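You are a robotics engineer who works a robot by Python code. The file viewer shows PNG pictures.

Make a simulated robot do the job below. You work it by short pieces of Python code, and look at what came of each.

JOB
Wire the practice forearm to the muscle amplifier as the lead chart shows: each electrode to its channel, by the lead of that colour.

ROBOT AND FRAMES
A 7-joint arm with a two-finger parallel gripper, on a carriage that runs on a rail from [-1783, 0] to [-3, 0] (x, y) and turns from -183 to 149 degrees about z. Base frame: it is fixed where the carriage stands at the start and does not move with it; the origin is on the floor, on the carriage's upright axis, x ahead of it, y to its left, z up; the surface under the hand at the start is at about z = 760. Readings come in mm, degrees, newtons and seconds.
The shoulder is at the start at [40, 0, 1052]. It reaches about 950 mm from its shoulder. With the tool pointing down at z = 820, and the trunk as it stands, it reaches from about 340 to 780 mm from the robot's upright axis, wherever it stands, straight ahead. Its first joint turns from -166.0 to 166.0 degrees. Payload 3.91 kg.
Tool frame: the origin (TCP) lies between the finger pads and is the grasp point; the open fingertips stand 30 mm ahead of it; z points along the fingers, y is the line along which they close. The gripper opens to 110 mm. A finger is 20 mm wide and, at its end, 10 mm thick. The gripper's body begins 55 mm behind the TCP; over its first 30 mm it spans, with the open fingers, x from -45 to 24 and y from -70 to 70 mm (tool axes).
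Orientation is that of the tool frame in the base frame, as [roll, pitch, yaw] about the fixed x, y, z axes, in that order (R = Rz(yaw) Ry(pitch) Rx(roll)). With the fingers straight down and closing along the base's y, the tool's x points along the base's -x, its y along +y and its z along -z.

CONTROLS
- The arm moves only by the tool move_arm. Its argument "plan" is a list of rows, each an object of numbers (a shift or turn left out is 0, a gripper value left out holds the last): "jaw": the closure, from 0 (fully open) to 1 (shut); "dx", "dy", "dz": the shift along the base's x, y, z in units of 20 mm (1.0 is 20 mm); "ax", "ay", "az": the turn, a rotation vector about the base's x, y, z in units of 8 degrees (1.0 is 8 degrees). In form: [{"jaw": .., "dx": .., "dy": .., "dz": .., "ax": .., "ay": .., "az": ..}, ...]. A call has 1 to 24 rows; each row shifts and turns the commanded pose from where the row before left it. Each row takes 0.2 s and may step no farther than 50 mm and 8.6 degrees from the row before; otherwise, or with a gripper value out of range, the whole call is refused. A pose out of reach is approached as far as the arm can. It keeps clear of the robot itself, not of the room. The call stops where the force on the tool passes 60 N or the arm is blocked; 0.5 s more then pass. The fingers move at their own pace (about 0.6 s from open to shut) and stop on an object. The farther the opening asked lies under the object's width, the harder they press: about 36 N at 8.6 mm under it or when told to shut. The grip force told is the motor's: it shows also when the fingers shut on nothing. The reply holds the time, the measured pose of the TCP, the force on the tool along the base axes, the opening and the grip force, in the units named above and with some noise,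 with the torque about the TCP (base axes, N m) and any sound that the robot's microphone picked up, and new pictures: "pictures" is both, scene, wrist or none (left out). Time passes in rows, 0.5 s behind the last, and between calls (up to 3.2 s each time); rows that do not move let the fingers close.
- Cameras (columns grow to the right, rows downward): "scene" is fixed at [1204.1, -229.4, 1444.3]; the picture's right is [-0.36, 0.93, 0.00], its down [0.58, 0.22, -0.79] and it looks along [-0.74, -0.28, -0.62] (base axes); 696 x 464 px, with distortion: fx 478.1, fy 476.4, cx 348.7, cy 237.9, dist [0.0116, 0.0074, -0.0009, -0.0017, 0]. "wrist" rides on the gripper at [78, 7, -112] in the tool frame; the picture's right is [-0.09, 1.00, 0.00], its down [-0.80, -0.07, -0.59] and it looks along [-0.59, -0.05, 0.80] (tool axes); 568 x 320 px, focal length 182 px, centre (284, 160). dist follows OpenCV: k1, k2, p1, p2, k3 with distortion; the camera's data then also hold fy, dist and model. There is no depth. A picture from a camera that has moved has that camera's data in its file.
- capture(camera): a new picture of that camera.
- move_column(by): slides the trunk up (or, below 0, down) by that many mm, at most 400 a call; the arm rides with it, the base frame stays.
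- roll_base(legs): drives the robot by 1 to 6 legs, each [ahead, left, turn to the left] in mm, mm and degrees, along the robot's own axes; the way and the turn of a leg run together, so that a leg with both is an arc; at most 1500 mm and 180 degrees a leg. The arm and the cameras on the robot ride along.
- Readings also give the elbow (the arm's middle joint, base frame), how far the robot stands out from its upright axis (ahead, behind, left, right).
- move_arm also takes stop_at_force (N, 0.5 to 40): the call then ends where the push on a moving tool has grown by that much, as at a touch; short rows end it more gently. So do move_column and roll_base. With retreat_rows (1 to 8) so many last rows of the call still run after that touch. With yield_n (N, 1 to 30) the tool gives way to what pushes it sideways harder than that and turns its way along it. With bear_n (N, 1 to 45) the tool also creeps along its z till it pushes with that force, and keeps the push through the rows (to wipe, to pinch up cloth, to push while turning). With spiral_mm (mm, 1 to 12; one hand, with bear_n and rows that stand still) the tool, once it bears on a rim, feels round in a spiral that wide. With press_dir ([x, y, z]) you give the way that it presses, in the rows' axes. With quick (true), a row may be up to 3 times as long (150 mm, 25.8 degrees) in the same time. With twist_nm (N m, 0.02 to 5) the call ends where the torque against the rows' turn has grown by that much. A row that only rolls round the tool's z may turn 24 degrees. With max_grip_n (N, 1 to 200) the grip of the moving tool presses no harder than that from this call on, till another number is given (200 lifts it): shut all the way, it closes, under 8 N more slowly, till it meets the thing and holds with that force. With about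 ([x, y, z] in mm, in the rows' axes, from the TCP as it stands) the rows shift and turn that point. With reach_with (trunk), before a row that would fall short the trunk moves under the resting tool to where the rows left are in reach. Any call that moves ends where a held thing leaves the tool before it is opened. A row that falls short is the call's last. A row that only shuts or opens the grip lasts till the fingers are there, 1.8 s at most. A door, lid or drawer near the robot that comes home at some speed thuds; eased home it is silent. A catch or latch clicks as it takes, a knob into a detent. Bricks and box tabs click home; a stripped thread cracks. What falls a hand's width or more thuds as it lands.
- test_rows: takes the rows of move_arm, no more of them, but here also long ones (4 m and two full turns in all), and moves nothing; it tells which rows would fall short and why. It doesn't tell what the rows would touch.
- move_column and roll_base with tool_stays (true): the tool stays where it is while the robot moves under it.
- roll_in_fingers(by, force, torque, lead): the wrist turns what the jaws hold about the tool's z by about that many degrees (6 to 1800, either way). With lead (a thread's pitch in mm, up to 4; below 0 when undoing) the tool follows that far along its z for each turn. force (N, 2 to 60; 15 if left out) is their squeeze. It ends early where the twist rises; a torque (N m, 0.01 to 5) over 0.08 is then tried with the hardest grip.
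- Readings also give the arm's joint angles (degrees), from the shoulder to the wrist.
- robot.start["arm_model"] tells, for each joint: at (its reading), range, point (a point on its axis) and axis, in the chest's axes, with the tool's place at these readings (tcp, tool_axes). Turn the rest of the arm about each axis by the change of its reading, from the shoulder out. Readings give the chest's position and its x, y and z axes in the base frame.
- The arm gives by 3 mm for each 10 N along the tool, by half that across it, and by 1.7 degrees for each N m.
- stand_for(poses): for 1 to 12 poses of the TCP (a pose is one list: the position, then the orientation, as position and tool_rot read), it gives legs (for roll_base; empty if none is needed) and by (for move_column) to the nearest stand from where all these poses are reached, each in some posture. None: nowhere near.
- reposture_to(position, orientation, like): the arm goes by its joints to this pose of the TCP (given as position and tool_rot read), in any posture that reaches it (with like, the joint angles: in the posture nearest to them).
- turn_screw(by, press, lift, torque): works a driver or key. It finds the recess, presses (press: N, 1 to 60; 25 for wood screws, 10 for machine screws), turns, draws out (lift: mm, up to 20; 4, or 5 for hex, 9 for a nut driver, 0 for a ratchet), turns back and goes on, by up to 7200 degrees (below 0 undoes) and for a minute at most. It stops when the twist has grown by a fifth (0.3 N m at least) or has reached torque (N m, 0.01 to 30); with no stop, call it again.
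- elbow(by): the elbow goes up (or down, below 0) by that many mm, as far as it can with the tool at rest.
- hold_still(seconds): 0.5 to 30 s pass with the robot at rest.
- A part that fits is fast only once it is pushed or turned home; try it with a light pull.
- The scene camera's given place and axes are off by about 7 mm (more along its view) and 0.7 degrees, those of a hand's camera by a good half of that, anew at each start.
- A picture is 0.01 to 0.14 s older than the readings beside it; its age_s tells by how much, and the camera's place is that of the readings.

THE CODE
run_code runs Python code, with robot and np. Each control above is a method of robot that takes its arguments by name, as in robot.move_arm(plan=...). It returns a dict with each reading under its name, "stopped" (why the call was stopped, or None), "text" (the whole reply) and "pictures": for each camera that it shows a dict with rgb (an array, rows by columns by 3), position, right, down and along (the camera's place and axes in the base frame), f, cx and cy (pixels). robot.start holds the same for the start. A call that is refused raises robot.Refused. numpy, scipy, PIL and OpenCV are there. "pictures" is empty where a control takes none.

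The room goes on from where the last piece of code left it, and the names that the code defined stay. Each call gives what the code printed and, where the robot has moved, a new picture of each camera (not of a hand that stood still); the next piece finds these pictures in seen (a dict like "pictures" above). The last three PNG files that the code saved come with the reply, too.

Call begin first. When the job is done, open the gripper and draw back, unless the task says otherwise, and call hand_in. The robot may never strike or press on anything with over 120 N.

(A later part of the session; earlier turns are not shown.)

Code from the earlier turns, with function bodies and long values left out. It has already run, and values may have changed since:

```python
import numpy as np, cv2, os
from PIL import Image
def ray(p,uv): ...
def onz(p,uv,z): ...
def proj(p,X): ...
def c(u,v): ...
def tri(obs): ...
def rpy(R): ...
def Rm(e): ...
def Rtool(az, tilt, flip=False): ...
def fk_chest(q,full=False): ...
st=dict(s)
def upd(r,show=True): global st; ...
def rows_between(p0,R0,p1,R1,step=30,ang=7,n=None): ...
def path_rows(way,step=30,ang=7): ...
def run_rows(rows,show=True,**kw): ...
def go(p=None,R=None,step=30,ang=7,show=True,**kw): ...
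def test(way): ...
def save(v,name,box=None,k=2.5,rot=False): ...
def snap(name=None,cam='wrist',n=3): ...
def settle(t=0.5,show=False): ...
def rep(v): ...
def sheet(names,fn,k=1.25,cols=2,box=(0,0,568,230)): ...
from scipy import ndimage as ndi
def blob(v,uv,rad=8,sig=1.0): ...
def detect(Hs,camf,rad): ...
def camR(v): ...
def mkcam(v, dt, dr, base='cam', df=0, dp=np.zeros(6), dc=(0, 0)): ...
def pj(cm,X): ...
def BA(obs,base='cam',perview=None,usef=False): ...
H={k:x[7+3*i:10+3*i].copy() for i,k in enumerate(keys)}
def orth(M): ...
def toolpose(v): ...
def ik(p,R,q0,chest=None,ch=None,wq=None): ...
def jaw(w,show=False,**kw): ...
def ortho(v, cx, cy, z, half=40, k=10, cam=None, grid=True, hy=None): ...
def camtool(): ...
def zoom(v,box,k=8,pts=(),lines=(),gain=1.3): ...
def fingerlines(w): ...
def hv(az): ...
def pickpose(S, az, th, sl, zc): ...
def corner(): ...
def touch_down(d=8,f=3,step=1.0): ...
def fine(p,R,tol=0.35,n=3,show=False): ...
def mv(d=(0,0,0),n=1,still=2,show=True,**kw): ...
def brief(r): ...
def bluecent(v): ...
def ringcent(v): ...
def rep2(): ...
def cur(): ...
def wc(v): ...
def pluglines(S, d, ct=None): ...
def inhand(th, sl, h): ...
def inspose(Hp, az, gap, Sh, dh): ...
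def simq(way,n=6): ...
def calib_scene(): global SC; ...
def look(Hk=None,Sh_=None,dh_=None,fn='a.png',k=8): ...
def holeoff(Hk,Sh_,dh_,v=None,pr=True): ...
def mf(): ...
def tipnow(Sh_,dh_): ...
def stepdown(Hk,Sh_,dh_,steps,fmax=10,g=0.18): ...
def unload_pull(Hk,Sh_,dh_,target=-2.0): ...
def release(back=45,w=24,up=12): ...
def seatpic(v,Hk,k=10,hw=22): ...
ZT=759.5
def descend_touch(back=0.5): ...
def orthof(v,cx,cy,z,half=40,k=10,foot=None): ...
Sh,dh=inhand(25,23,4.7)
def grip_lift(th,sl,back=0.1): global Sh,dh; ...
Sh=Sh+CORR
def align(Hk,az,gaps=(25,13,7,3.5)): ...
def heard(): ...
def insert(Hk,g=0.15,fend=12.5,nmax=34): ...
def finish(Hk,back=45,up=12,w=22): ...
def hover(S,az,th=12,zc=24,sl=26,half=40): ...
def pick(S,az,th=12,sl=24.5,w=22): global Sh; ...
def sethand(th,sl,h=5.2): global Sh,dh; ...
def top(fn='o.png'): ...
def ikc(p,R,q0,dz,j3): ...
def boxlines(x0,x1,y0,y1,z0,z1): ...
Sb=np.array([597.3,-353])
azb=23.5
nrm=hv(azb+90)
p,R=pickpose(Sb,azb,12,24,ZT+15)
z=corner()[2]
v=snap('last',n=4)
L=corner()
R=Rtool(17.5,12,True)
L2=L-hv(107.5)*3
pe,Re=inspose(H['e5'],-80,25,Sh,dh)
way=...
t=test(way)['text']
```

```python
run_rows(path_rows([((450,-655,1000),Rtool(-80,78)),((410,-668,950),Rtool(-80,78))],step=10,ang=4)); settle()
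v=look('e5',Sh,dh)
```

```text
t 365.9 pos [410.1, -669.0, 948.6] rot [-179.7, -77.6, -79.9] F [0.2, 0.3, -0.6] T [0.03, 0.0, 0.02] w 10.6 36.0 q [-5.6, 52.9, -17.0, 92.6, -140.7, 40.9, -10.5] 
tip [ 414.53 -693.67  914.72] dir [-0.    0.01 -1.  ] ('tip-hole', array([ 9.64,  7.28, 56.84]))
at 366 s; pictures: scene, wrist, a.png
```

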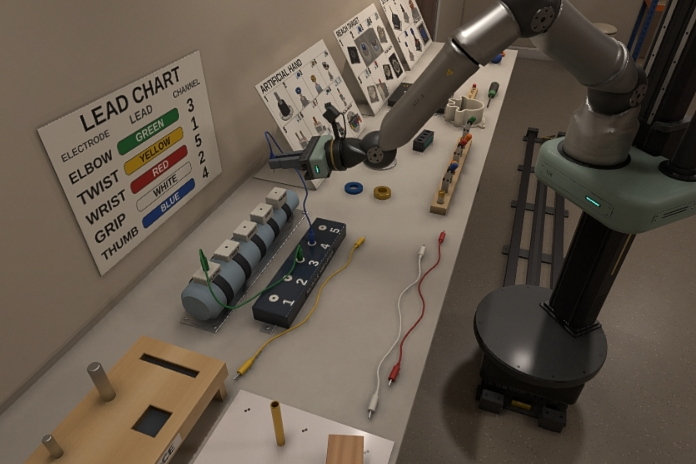

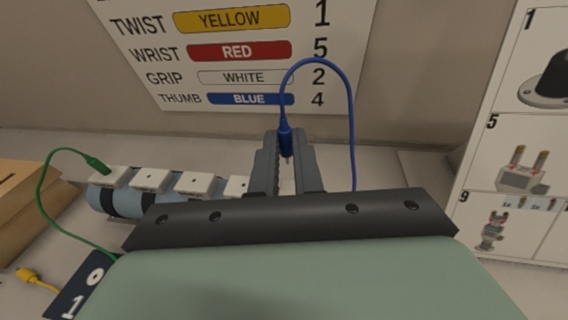

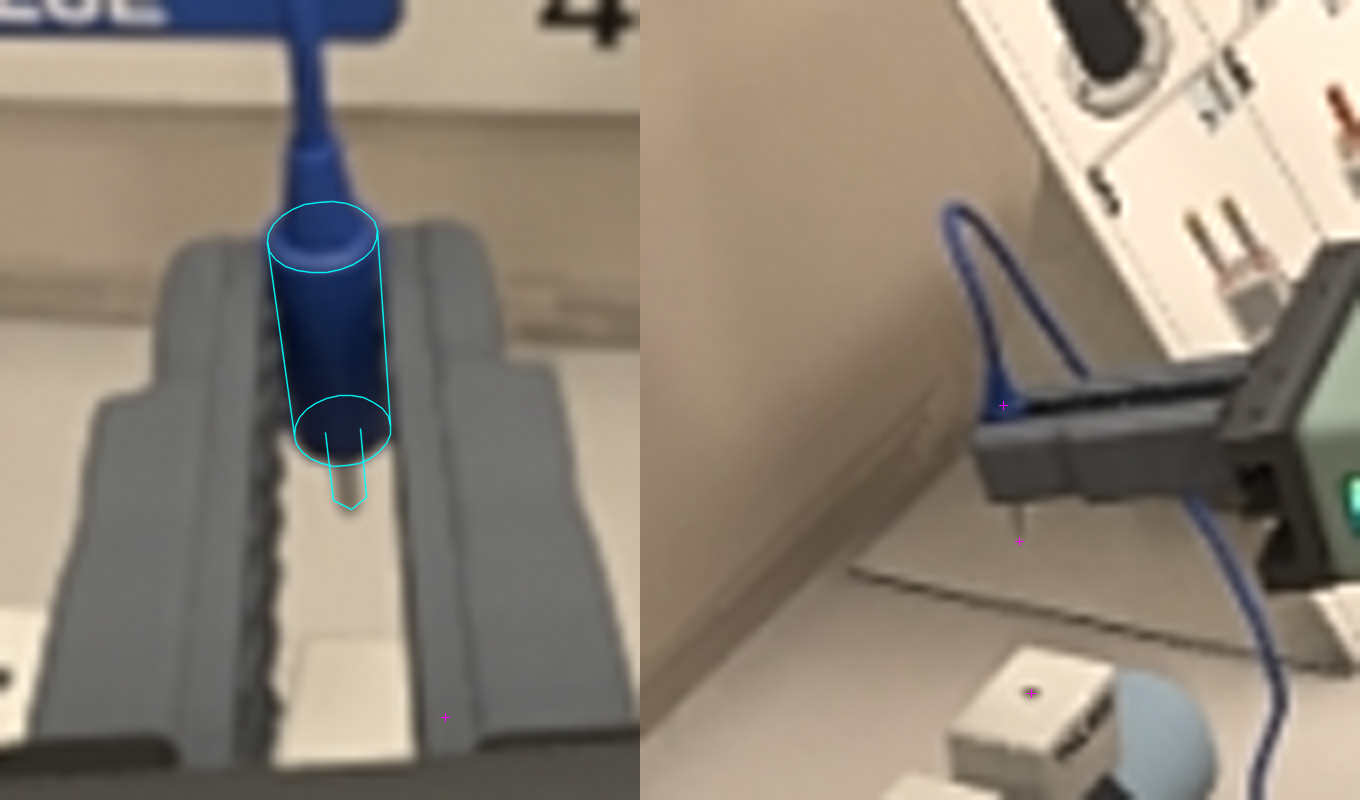

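```python
e=align('e5',-80); print(e)
v=look('e5',Sh,dh)
```

```text
hole px [288.67 178.55] score 20.0 seen-map [2.06 0.75] hole-tip seen [  0.46  -0.29 -25.75] map [ -1.6   -1.04 -25.75]
hole px [288.16 172.03] score 16.9 seen-map [2.05 0.57] hole-tip seen [  0.01   0.85 -12.79] map [ -2.04   0.28 -12.79]
hole px [286.28 167.52] score 12.6 seen-map [1.7  0.89] hole-tip seen [ 1.56  0.12 -6.59] map [-0.14 -0.77 -6.59]
no hole [290.24 165.5 ]
   (map only) [-2.48 -0.6  -3.93]
[-2.48 -0.6  -3.93]
tip [ 407.36 -700.35  861.81] dir [ 0. -0. -1.] ('tip-hole', array([2.48, 0.6 , 3.93]))
at 372 s; pictures: scene, wrist, a.png
```

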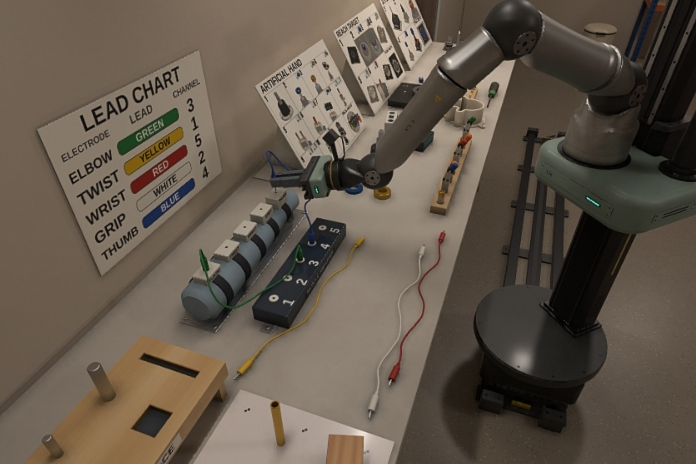

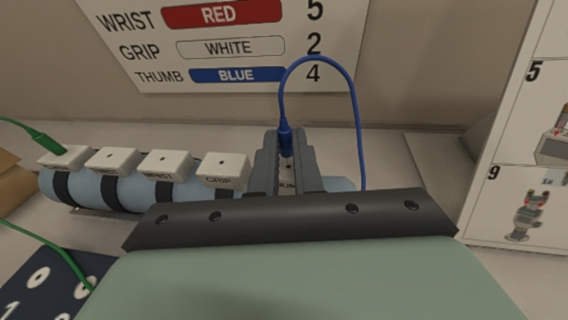

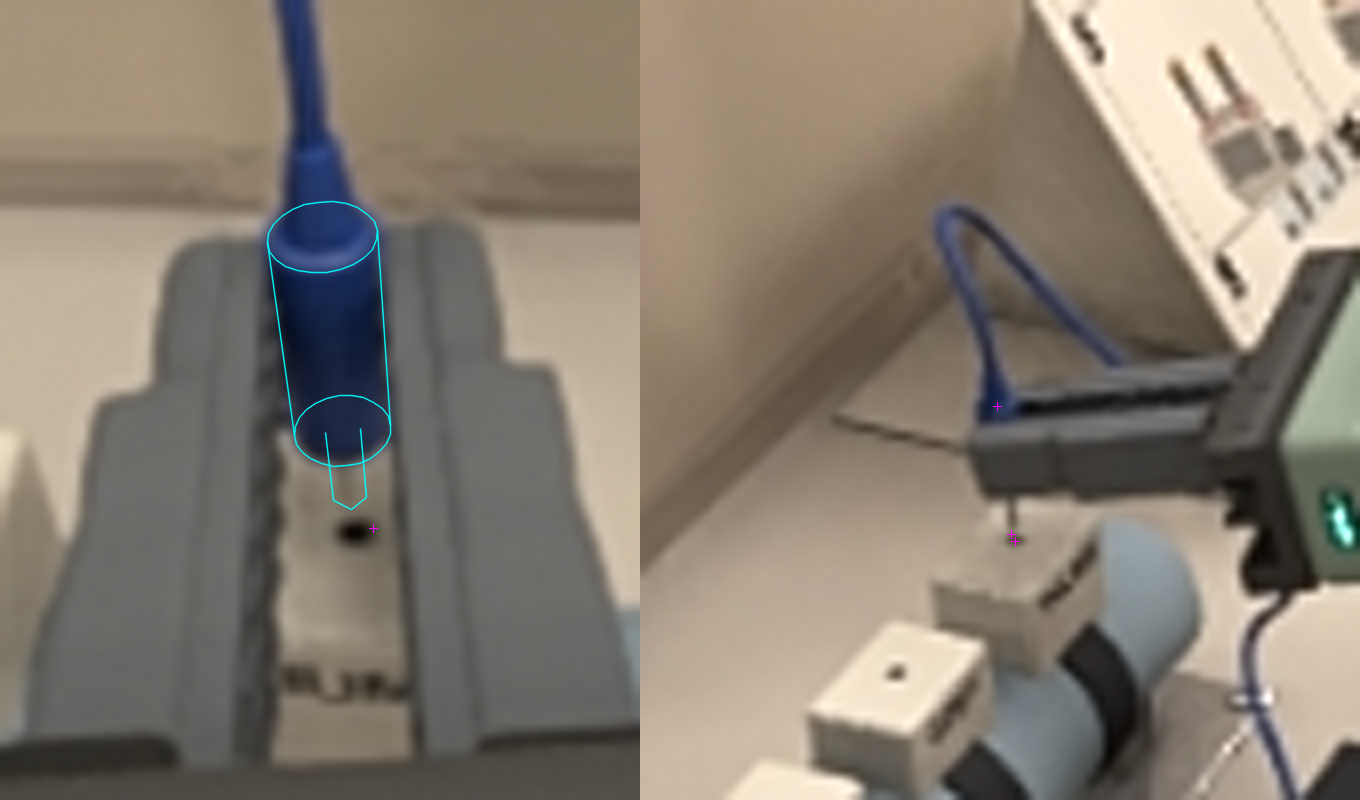

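```python
res=insert('e5'); print(res)
if res=='home': finish('e5',back=50,up=14)
else: v=look('e5',Sh,dh)
```

```text
0 tip-hole [2.38 0.46 3.21] F [ 0.23  0.44 -0.26] w 10.6  
1 tip-hole [ 1.68 -0.51  2.04] F [ 0.24  0.15 -0.33] w 10.6  
2 tip-hole [ 1.91 -0.1   0.93] F [-0.49 -0.16 -0.43] w 10.6  
3 tip-hole [1.87 0.03 0.21] F [0.05 0.24 0.27] w 10.6  
4 tip-hole [ 2.45  0.17 -0.83] F [ 0.21  0.38 -0.56] w 10.6  
5 tip-hole [ 2.51  0.14 -1.71] F [-0.86 -0.03 -0.17] w 10.6  
6 tip-hole [ 2.09  0.03 -2.3 ] F [-0.22 -0.29  0.76] w 10.6  
7 tip-hole [ 0.54 -0.37 -3.78] F [-1.18  2.26  2.26] w 10.6  
8 tip-hole [ 0.75  0.03 -3.76] F [-0.27  0.38  1.97] w 10.6  
9 tip-hole [ 1.65 -0.25 -3.65] F [-0.34 -0.2   2.39] w 10.6  
10 tip-hole [ 1.34  0.32 -5.34] F [ 0.24 -0.42  2.32] w 10.6  
11 tip-hole [ 1.86  0.19 -6.97] F [ 1.8  -0.06  1.94] w 10.6  
12 tip-hole [ 1.93  0.11 -7.74] F [ 0.72 -0.07  2.61] w 10.6  
13 tip-hole [ 1.65  0.23 -8.  ] F [ 1.75 -1.89  4.54] w 10.6  
14 tip-hole [ 1.94  0.3  -8.53] F [ 0.68 -0.05  5.68] w 10.6  
15 tip-hole [ 1.69  0.15 -9.11] F [0.8  0.48 6.3 ] w 10.6  
16 tip-hole [ 1.51 -0.04 -9.83] F [0.53 1.14 7.92] w 10.6  
17 tip-hole [  1.41  -0.05 -10.2 ] F [-0.41  0.48  8.34] w 10.6  
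18 tip-hole [  1.93  -0.64 -12.29] F [-0.57 -0.18  7.36] w 10.6  
19 tip-hole [  1.3   -0.37 -13.34] F [0.12 0.81 7.26] w 10.6  ['heard: snap']
20 tip-hole [  1.54  -0.58 -14.06] F [0.54 0.53 7.02] w 10.6  
21 tip-hole [  1.28  -0.59 -15.03] F [-1.2   0.9   8.54] w 10.6  
22 tip-hole [  1.41  -0.64 -14.8 ] F [-1.31  0.56  9.38] w 10.6  
23 tip-hole [  1.5   -0.3  -14.08] F [-1.83  1.02 10.99] w 10.6  
home
pull: depth before -14.1 now [  1.79   0.17 -13.92] F [ 0.21 -0.6  -2.85]
press: [  1.61   0.16 -14.01] F [-0.51  0.51  4.06]
t 399.7 pos [395.2, -625.4, 899.7] rot [179.8, -78.3, -80.2] F [0.6, 0.8, -0.2] T [-0.01, -0.02, 0.02] w 21.7 0.1 q [-7.1, 55.1, -15.4, 100.3, -141.9, 50.4, -5.2] ['mean force: [-0.05, 0.32, 0.31]']
at 400 s; pictures: scene, wrist, a.png
```

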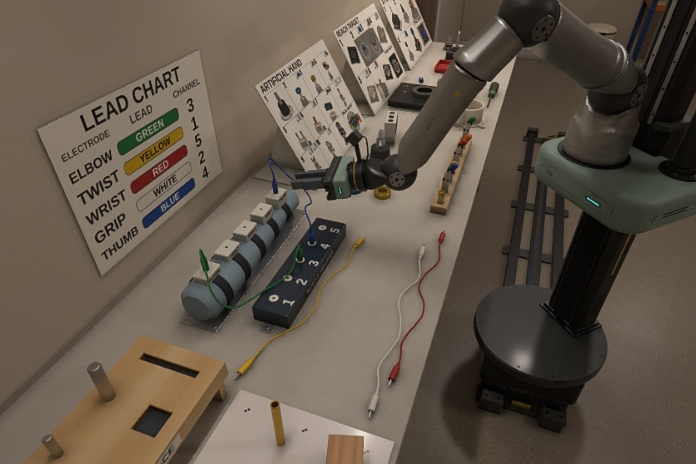

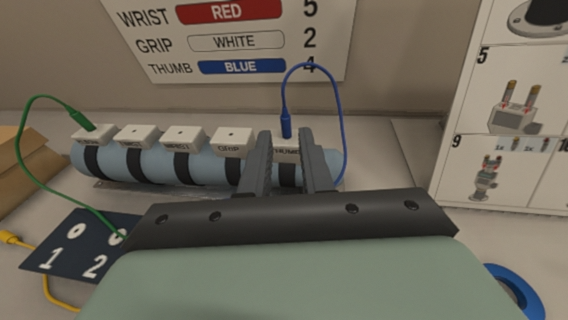

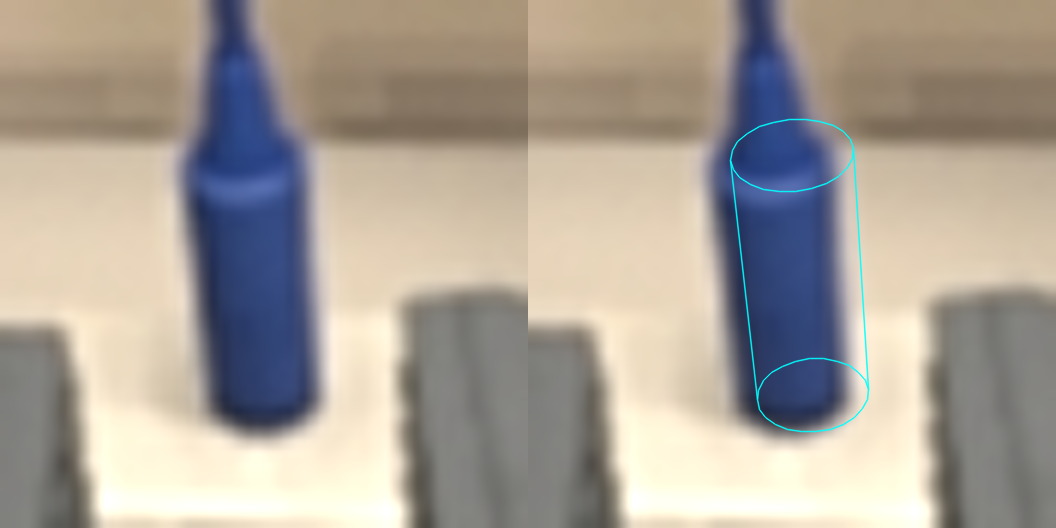

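```python
for k in H: H[k]=H[k]+np.array([1.2,0,0])
way=[((395,-570,950),Rtool(-80,72)),((440,-450,970),Rtool(-90,20)),((450,-430,960),Rtool(45,0,True)),((450,-430,960),Rtool(-45,0,True)),((450,-430,960),Rtool(-120,0,True)),((430,-480,900),Rtool(175,5,True))]
t=test(way)['text']; print(t)
if 'every row' in t: run_rows(path_rows(way,step=25,ang=8)); settle()
v=snap('last',n=4); Image.fromarray(zoom(v,(184,0,568,200),k=3)).save('a.png')
```

```text
every row is in reach
t 410.2 pos [430.3, -482.1, 900.4] rot [-179.8, 5.1, -5.2] F [0.2, 0.3, -0.4] T [0.03, 0.01, 0.01] w 21.7 0.0 q [-21.3, 54.0, -39.3, 78.2, 31.0, 63.1, 117.7]
at 411 s; pictures: scene, wrist, a.png
```

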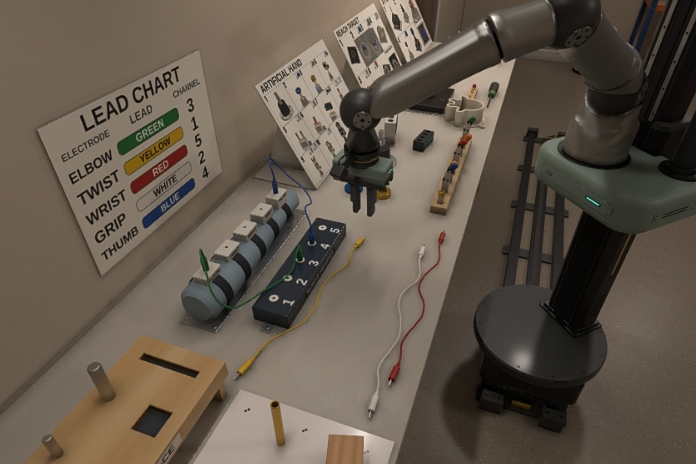

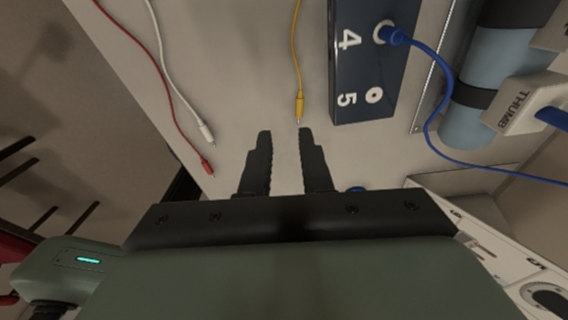

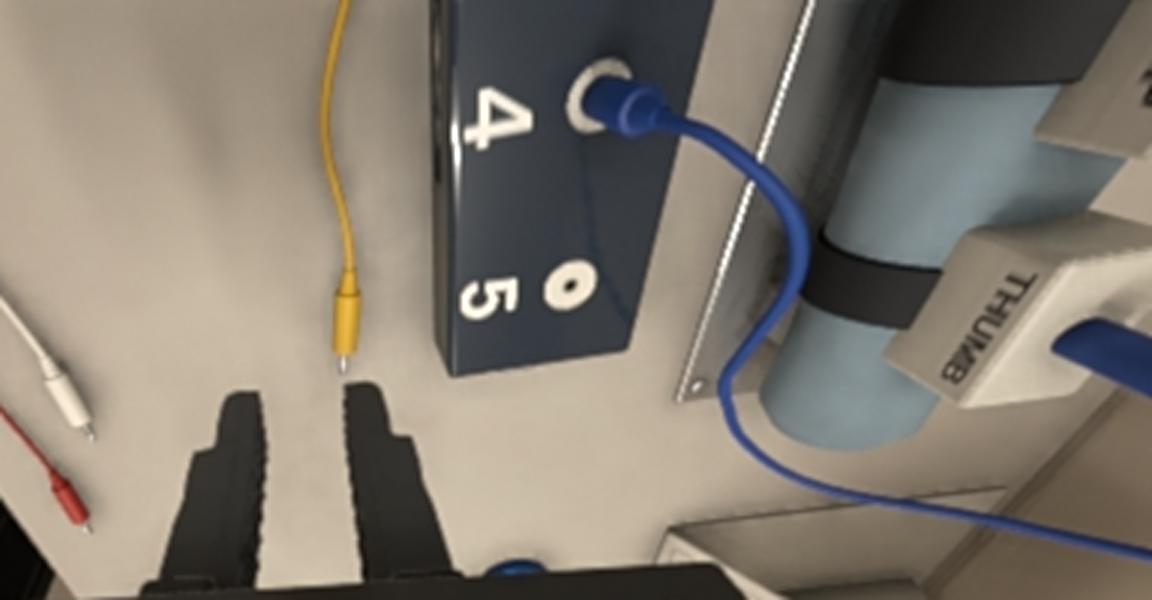

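```python
hover((388,-495.5),173)
```

```text
t 411.7 pos [411.3, -495.5, 812.1] rot [-180.0, 12.3, -6.7] F [-0.3, -0.4, -0.1] T [0.0, -0.02, 0.01] w 21.7 0.0 q [-19.0, 64.9, -38.6, 73.5, 30.2, 61.8, 120.6]
at 412 s; pictures: scene, wrist, o.png
```

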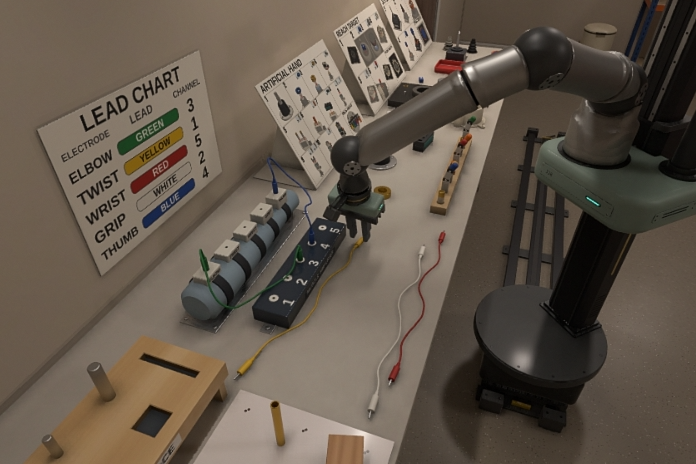

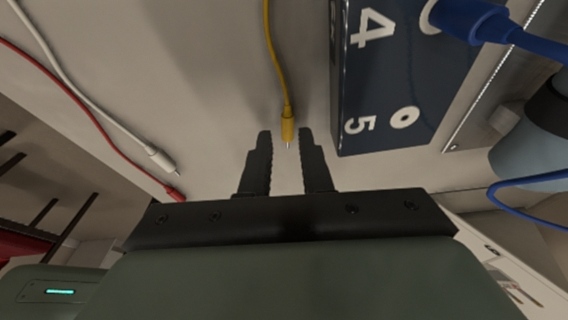

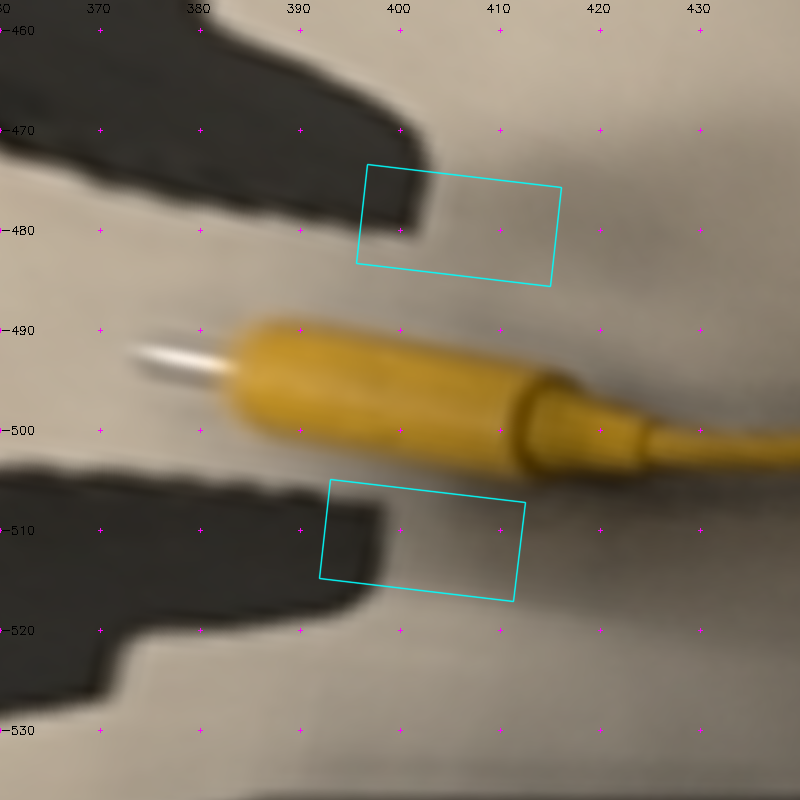

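```python
print(pick((387,-494.5),170,sl=24.5))
```

```text
t 417.7 pos [407.0, -498.0, 791.7] rot [179.8, 12.1, -10.1] F [-0.2, -0.5, 1.2] T [0.04, -0.02, -0.01] w 21.7 0.2 q [-18.2, 67.1, -38.2, 72.6, 31.6, 61.1, 123.2] ["stopped in row 9: the force on the tool changed by as much as was asked; the commanded pose now lies on the row's line, as far along as the tool got"]
touch: corner z 759.91 F [-0.56 -0.06  2.68]
clear: F [-0.18  0.15  0.01] corner [ 410.46 -498.99  759.89]
t 420.1 pos [407.1, -497.9, 791.7] rot [179.9, 12.3, -9.7] F [0.3, 0.1, -0.3] T [0.02, 0.01, 0.03] w 10.3 35.7 q [-18.2, 67.0, -38.2, 72.7, 31.5, 60.9, 122.8] ['mean force: [-0.18, -0.1, 0.13]']
t 420.6 pos [407.0, -497.9, 791.7] rot [179.9, 12.3, -9.7] F [0.3, -0.4, -1.2] T [0.01, 0.03, -0.01] w 10.3 36.2 q [-18.2, 67.0, -38.2, 72.7, 31.5, 60.9, 122.8] ['mean force: [0.07, -0.24, -0.04]']
t 421.5 pos [407.5, -497.4, 795.1] rot [179.9, 12.3, -9.6] F [-0.5, -0.1, -1.1] T [-0.02, 0.01, -0.05] w 10.3 36.0 q [-18.4, 66.6, -38.3, 73.0, 31.3, 61.1, 122.8] ['mean force: [0.01, -0.43, -0.23]']
t 422.8 pos [406.9, -498.9, 814.5] rot [179.9, 12.3, -9.6] F [0.2, -0.1, 0.0] T [-0.01, 0.02, -0.04] w 10.3 35.6 q [-18.7, 64.8, -38.9, 73.4, 30.6, 62.4, 122.8] ['mean force: [0.08, 0.03, -0.57]']
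True
at 423 s; pictures: scene, wrist, a.png
```

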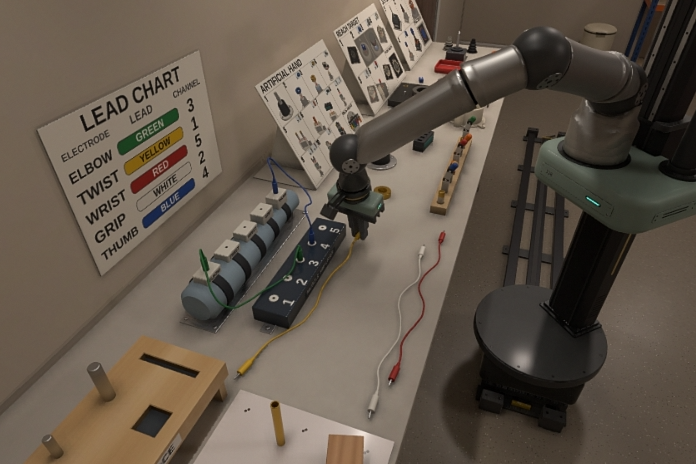

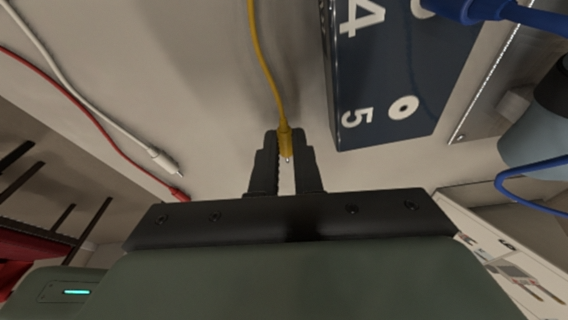

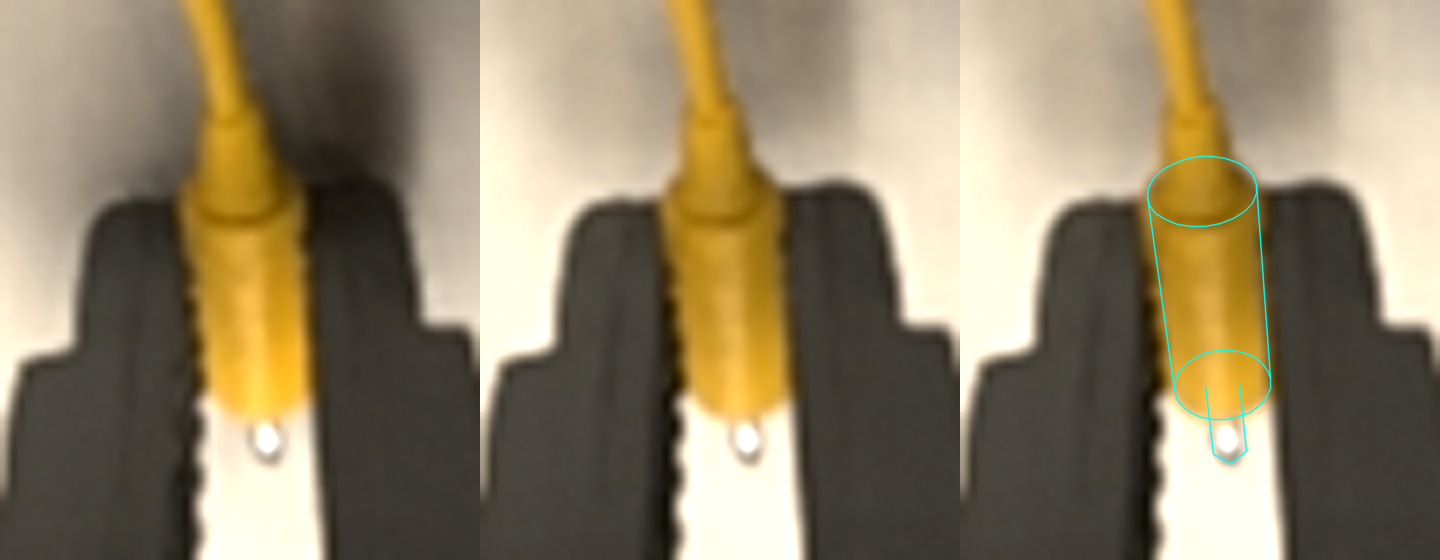

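```python
way=[((430,-460,900),Rtool(-10,0)),((480,-425,1020),Rtool(-8,30)),((510,-420,1130),Rtool(-8,45))]
t=test(way)['text']; print(t); simq(way,3)
if 'every row' in t: run_rows(path_rows(way,step=10,ang=4)); settle(1.0); top()
```

```text
every row is in reach
  q [-22.92  49.67 -38.17  86.2   34.52  56.28 119.47] 0.0
  q [-20.02  29.52 -29.09  99.07  52.99  42.66 102.71] 0.0
  q [-18.66  21.38 -26.49  96.69  60.99  43.17  99.9 ] 0.0
t 430.9 pos [512.0, -419.2, 1129.6] rot [-179.8, -45.5, -8.3] F [0.4, 0.5, 0.0] T [0.01, 0.0, -0.01] w 10.3 35.7 q [-16.8, 20.9, -23.8, 96.9, 60.5, 42.1, 100.2]
at 432 s; pictures: scene, wrist, o.png
```

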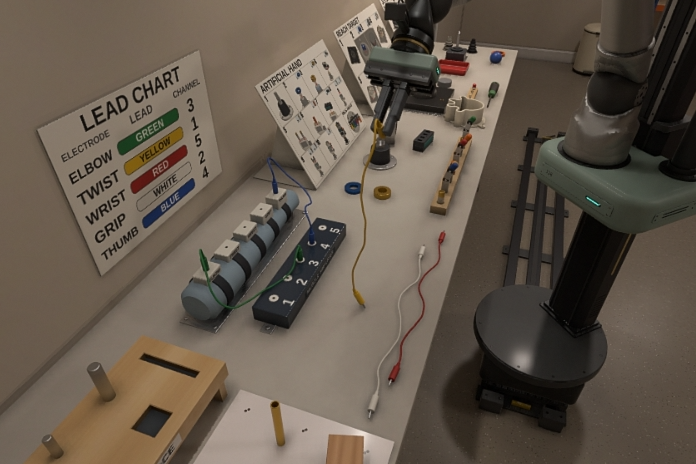

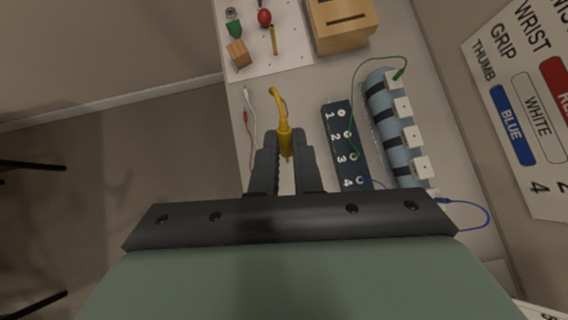

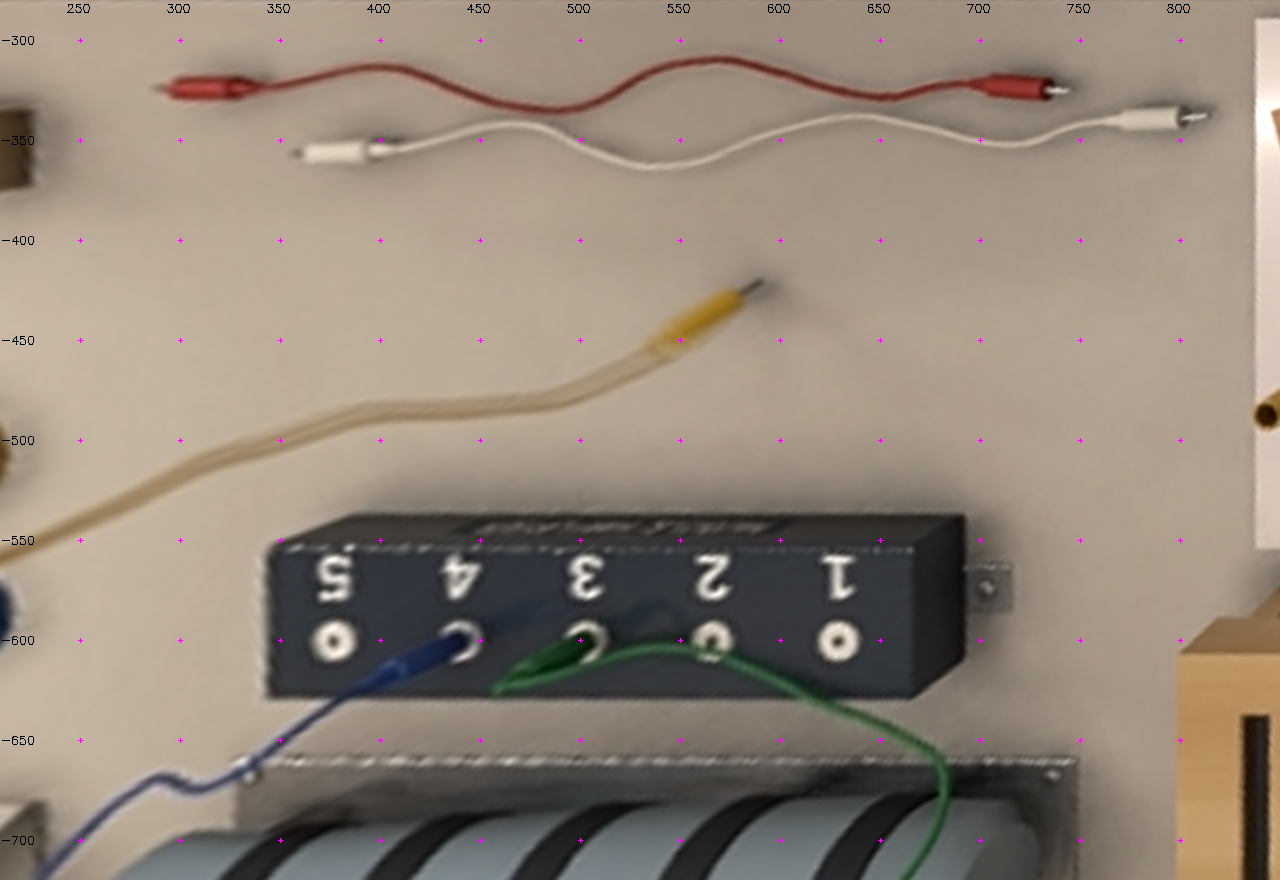

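```python
pe,Re=inspose(H['e2'],-36,25,Sh,dh); print(pe)
way=[((478,-425,1135),Rtool(-10,48)),((490,-500,1095),Rtool(-15,60)),((525,-590,1020),Rtool(-22,72)),((575,-665,955),Rtool(-33,78)),(pe,Re),(pe-[0,0,44],Re)]
t=test(way)['text']; print(t); simq(way,3)
if 'every row' in t: run_rows(path_rows(way[:4],step=9,ang=3)); settle(1.0); top()
```

```text
[ 596.9  -686.15  916.79]
every row is in reach
  q [-14.22  17.36 -23.79 102.24  64.91  41.06  94.15] 0.0
  q [ -4.77  27.53 -19.42  99.77  93.85  41.61  68.98] 0.0
  q [  0.18  45.59 -16.81  88.5  122.55  46.07  48.83] 0.0
  q [ -0.3   62.68 -16.47  69.17 143.72  39.51  40.58] 0.0
  q [ -0.32  70.8  -16.39  58.35 148.46  34.5   39.51] 0.0
  q [ -0.05  75.88 -16.45  55.31 151.54  35.88  37.05] 0.0
t 443.7 pos [575.4, -665.7, 956.0] rot [-179.5, -77.9, -33.4] F [0.2, -0.7, 0.5] T [-0.04, 0.0, 0.01] w 10.3 36.3 q [0.4, 62.5, -15.3, 69.0, 143.0, 39.0, 40.3]
at 445 s; pictures: scene, wrist, o.png
```

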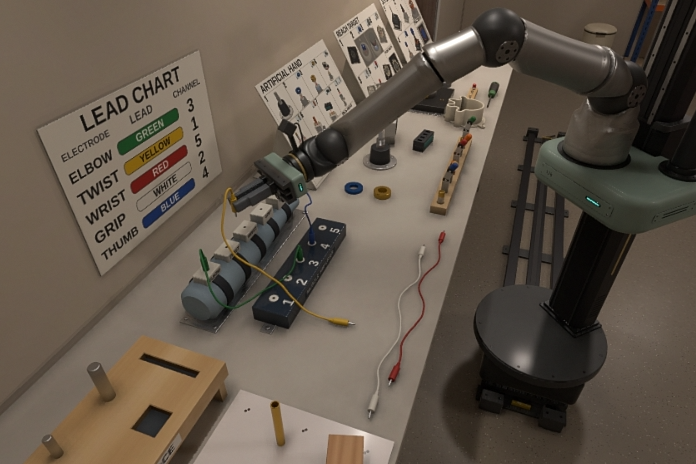

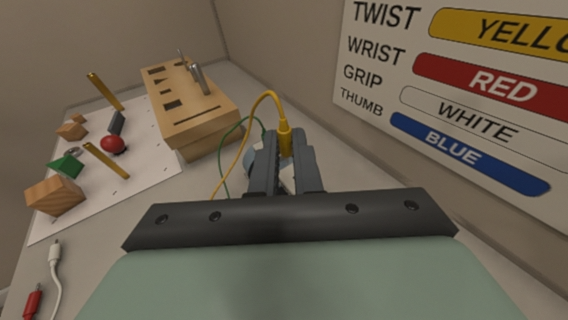

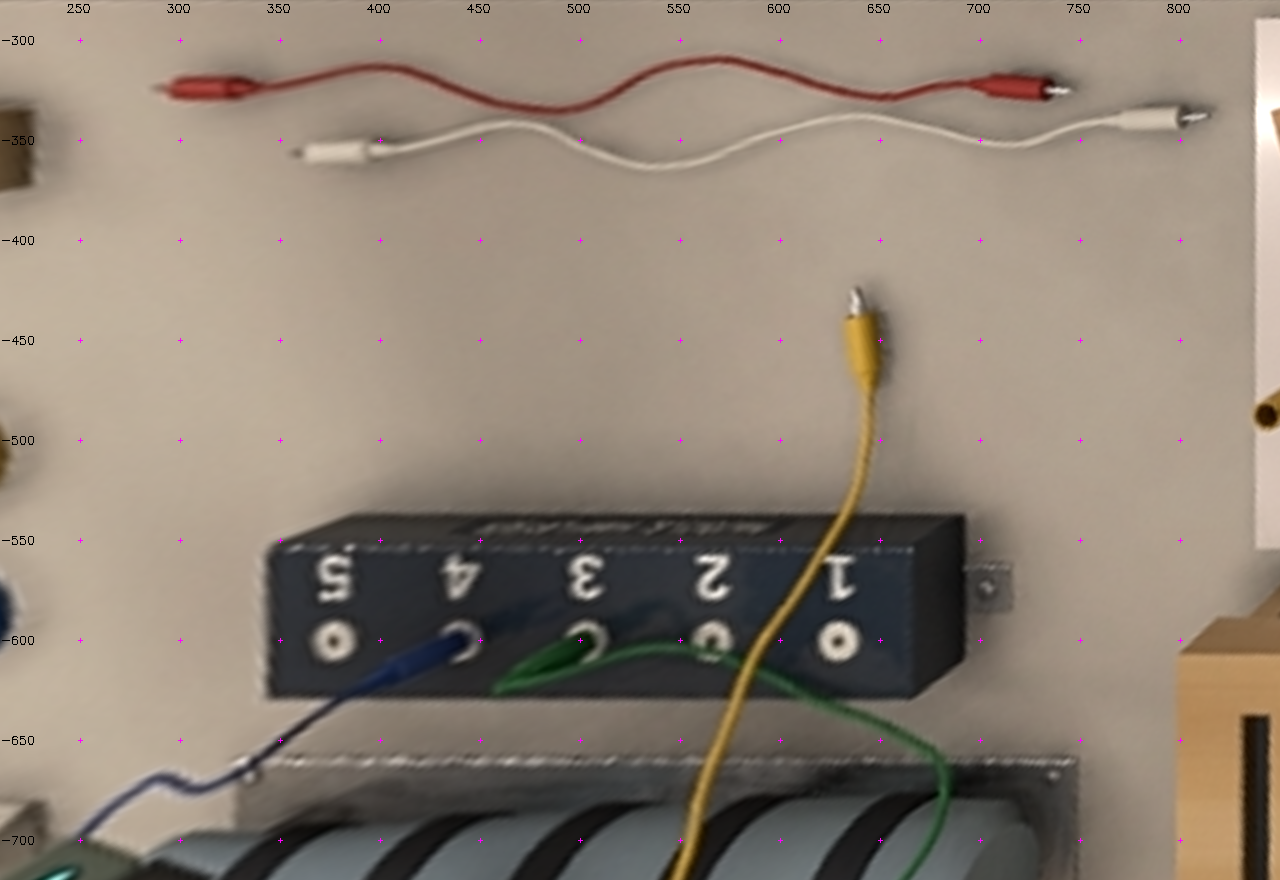

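```python
def blob(v,uv,rad=8,sig=1.0):
    g=v['f32'].mean(2); h,w=g.shape; u0,v0=int(round(uv[0])),int(round(uv[1]))
    if not(6<=u0<w-6 and 6<=v0<h-6): return None
    k=cv2.getStructuringElement(cv2.MORPH_ELLIPSE,(7,7)); cl=cv2.morphologyEx(g,cv2.MORPH_CLOSE,k); th=cl-g
    a=ndi.gaussian_filter(g,sig,order=(2,0));b=ndi.gaussian_filter(g,sig,order=(0,2));c_=ndi.gaussian_filter(g,sig,order=(1,1))
    ev=(a+b)/2-np.sqrt(((a-b)/2)**2+c_**2)
    y0,y1,x0,x1=max(3,v0-rad),min(h-3,v0+rad+1),max(3,u0-rad),min(w-3,u0+rad+1)
    sc=(ev*(cl>55))[y0:y1,x0:x1]
    iy,ix=np.unravel_index(np.argmax(sc),sc.shape); s_=sc[iy,ix]; iy+=y0; ix+=x0
    T=th[iy-3:iy+4,ix-3:ix+4]; m=np.clip(T-0.5*T[2:5,2:5].max(),0,None); lab,_=ndi.label(m>0); m=m*(lab==lab[3,3])
    if m.sum()<=0 or lab[3,3]==0: return None
    cy,cx=ndi.center_of_mass(m); return np.array([ix-3+cx,iy-3+cy]),s_
def align(Hk,az,gaps=(25,13,7,3.5)):
    pe,Re=inspose(H[Hk],az,gaps[0],Sh,dh); go(pe,Re,step=12,ang=4,show=False); fine(pe,Re,tol=1.0,n=1); offs=[]
    for g in list(gaps[1:])+[None]:
        o=holeoff(Hk,Sh,dh)
        if o is None or o[2]<5:
            e=H[Hk]-tipnow(Sh,dh)+(np.mean(offs,0) if offs else 0); print('   (map)',e)
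        else: offs.append(o[0]-o[1]); e=0.6*o[0]+0.4*(o[1]+np.mean(offs,0))
        if g is None: break
        mv((0.8*e[0],0.8*e[1],e[2]+g),n=3,show=False,stop_at_force=4)
        if st['stopped']: brief(st); return False
    return e
e=align('e2',-34); print(e)
v=look('e2',Sh,dh)
```

```text
hole px [288.8  178.14] score 20.6 seen-map [-1.4   1.15] hole-tip seen [ -0.7    0.7  -24.52] map [  0.7   -0.46 -24.52]
hole px [287.94 171.27] score 17.9 seen-map [-0.9   1.22] hole-tip seen [ -0.47   0.67 -12.86] map [  0.43  -0.54 -12.86]
hole px [287.99 167.24] score 16.0 seen-map [-0.43  0.19] hole-tip seen [-0.11 -0.12 -7.3 ] map [ 0.32 -0.32 -7.3 ]
hole px [288.05 164.21] score 9.7 seen-map [-0.12  0.32] hole-tip seen [-0.73 -0.19 -2.06] map [-0.6  -0.51 -2.06]
[-0.96 -0.03 -2.06]
tip [ 617.81 -700.4   860.15] dir [-0.  0. -1.] ('tip-hole', array([0.6 , 0.51, 2.06]))
at 451 s; pictures: scene, wrist, a.png
```

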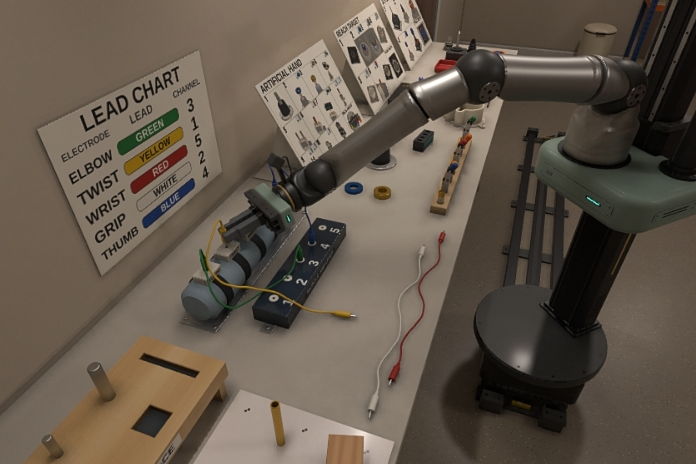

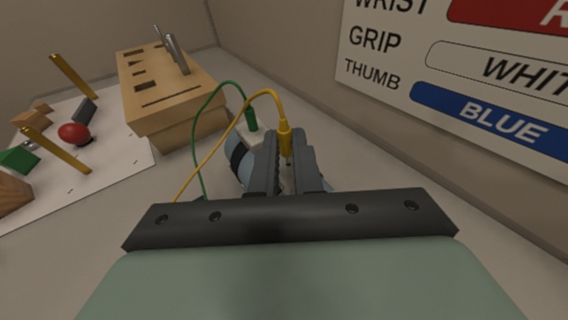

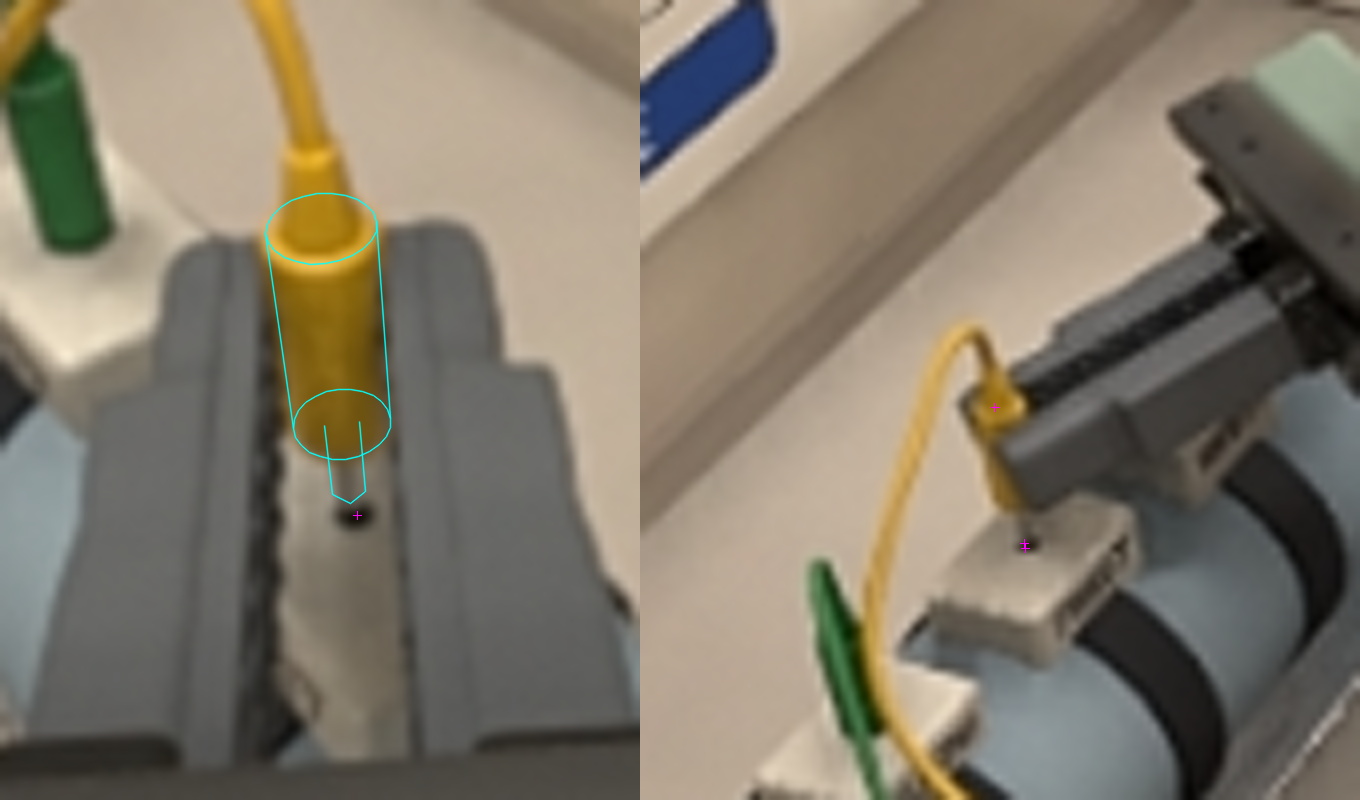

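```python
mv((-0.5,-0.1,0),show=False)
res=insert('e2'); print(res)
if res=='home': finish('e2',back=50,up=16)
else: v=look('e2',Sh,dh)
```

```text
0 tip-hole [-1.52  0.89  1.58] F [-0.52 -0.19 -0.69] w 10.3  
1 tip-hole [-0.69  0.06  0.97] F [ 0.04  0.27 -0.39] w 10.3  
2 tip-hole [-1.43  1.03 -0.14] F [-0.09 -0.44  0.24] w 10.3  
3 tip-hole [-0.84  1.32 -0.25] F [ 0.16 -0.12 -0.08] w 10.3  
4 tip-hole [-0.49  0.69 -1.69] F [ 0.2  -1.12  0.08] w 10.3  
5 tip-hole [-1.58  0.39 -2.69] F [ 0.21 -0.91  1.21] w 10.3  
6 tip-hole [-1.22  0.96 -3.31] F [-0.84 -0.52  1.94] w 10.3  
7 tip-hole [-1.23  1.01 -3.87] F [-0.01 -0.42  2.34] w 10.3  
8 tip-hole [-0.99  0.85 -4.51] F [ 0.01 -0.29  3.22] w 10.3  
9 tip-hole [-0.75  1.09 -6.35] F [ 0.59 -0.13  2.16] w 10.3  
10 tip-hole [-0.82  1.36 -7.49] F [1.88 0.28 2.67] w 10.3  
11 tip-hole [-0.77  1.33 -7.91] F [ 0.25 -0.35  3.58] w 10.3  
12 tip-hole [-1.01  0.28 -7.31] F [ 0.03 -0.39  4.22] w 10.3  
13 tip-hole [-0.96  0.94 -8.27] F [0.02 0.57 5.41] w 10.3  
14 tip-hole [-0.6   1.44 -9.36] F [-0.06  0.45  6.73] w 10.3  
15 tip-hole [-0.6   1.36 -9.43] F [-0.02  0.85  7.09] w 10.3  
16 tip-hole [-1.48  1.01 -9.38] F [-0.19  0.45  8.72] w 10.3  
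17 tip-hole [ -0.19   1.17 -11.69] F [0.3  0.37 7.38] w 10.3  
18 tip-hole [ -0.93   0.17 -13.06] F [-0.18  0.42  6.62] w 10.3  ['heard: snap']
19 tip-hole [ -1.06   0.47 -13.26] F [-0.07  0.24  6.88] w 10.3  
20 tip-hole [ -1.06   0.39 -13.46] F [-0.55  0.51  8.5 ] w 10.3  
21 tip-hole [ -1.17   0.91 -13.55] F [1.38 0.97 9.29] w 10.3  
22 tip-hole [ -1.01   1.35 -13.68] F [-0.22  0.61 10.69] w 10.3  
home
pull: depth before -13.7 now [ -1.25   0.94 -13.26] F [ 0.82 -0.08 -1.84]
press: [ -0.81   1.58 -13.14] F [-0.41  0.38  4.37]
t 479.5 pos [554.7, -658.5, 901.0] rot [-179.7, -78.1, -34.0] F [0.4, 0.5, 0.1] T [0.01, 0.0, -0.01] w 22.1 0.1 q [0.8, 66.0, -15.3, 72.4, 149.1, 44.4, 33.7] ['mean force: [0.1, 0.5, -0.46]']
at 480 s; pictures: scene, wrist, a.png
```

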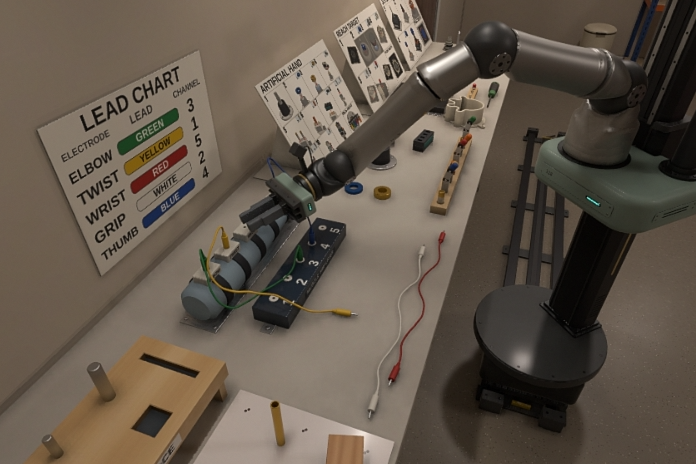

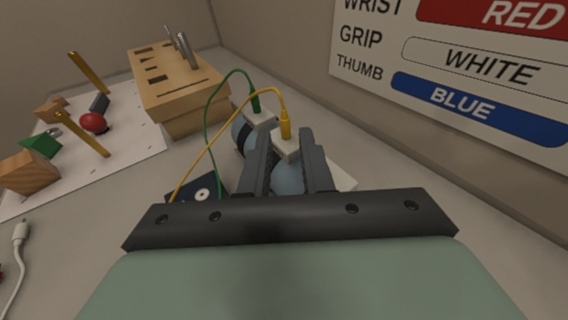

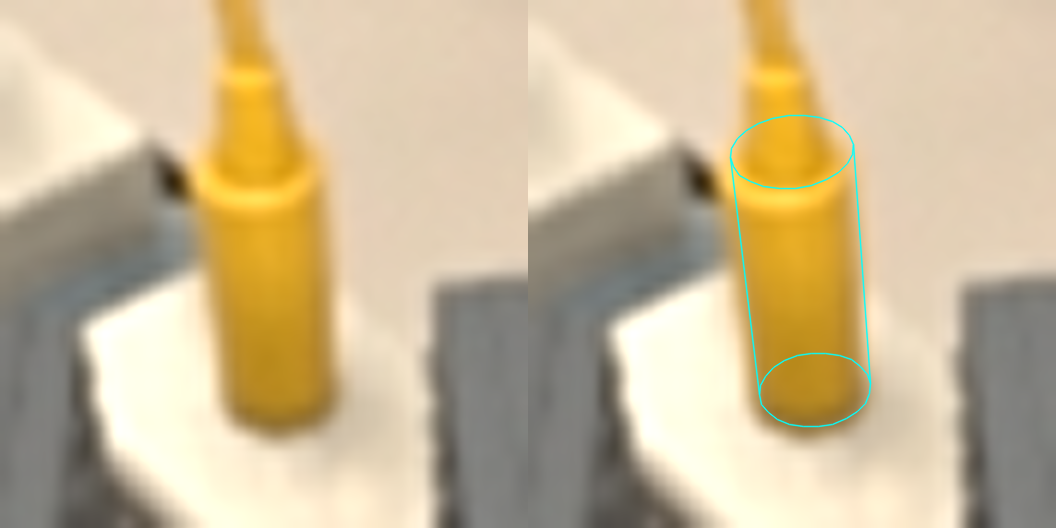

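```python
way=[((520,-600,980),Rtool(-25,68)),((480,-440,980),Rtool(0,0)),((480,-420,980),Rtool(90,0)),((520,-410,960),Rtool(0,0,True)),((600,-420,900),Rtool(95,0,True)),((612,-440,850),Rtool(98,0,True))]
t=test(way)['text']; print(t); simq(way,3)
if 'every row' in t: run_rows(path_rows(way,step=25,ang=8)); settle()
jaw(28)
v=snap('last',n=4); Image.fromarray(orthof(v,620,-450,765,half=45,k=9)).save('o.png')
```

```text
every row is in reach
  q [  0.59  48.67 -16.02  87.64 123.69  42.06  47.98] 0.0
  q [-33.63  52.15 -54.22  77.4   42.49  71.53 111.45] 0.0
  q [-27.09  43.47 -36.02  81.01  26.72  64.13  31.29] 0.0
  q [-16.99  44.48 -15.32  75.29  12.13  61.8  -45.45] 0.0
  q [  -9.21   60.16    4.54   53.38   -4.29   66.6  -127.41] 0.0
  q [  -8.64   68.91    4.92   43.83   -4.97   67.4  -131.26] 0.0
t 491.5 pos [612.9, -440.7, 850.9] rot [179.7, 0.5, -82.0] F [0.0, 0.0, -0.1] T [-0.03, 0.04, 0.0] w 22.1 0.0 q [-4.2, 70.4, 17.8, 42.4, -17.7, 69.6, -126.8]
at 492 s; pictures: scene, wrist, o.png
```

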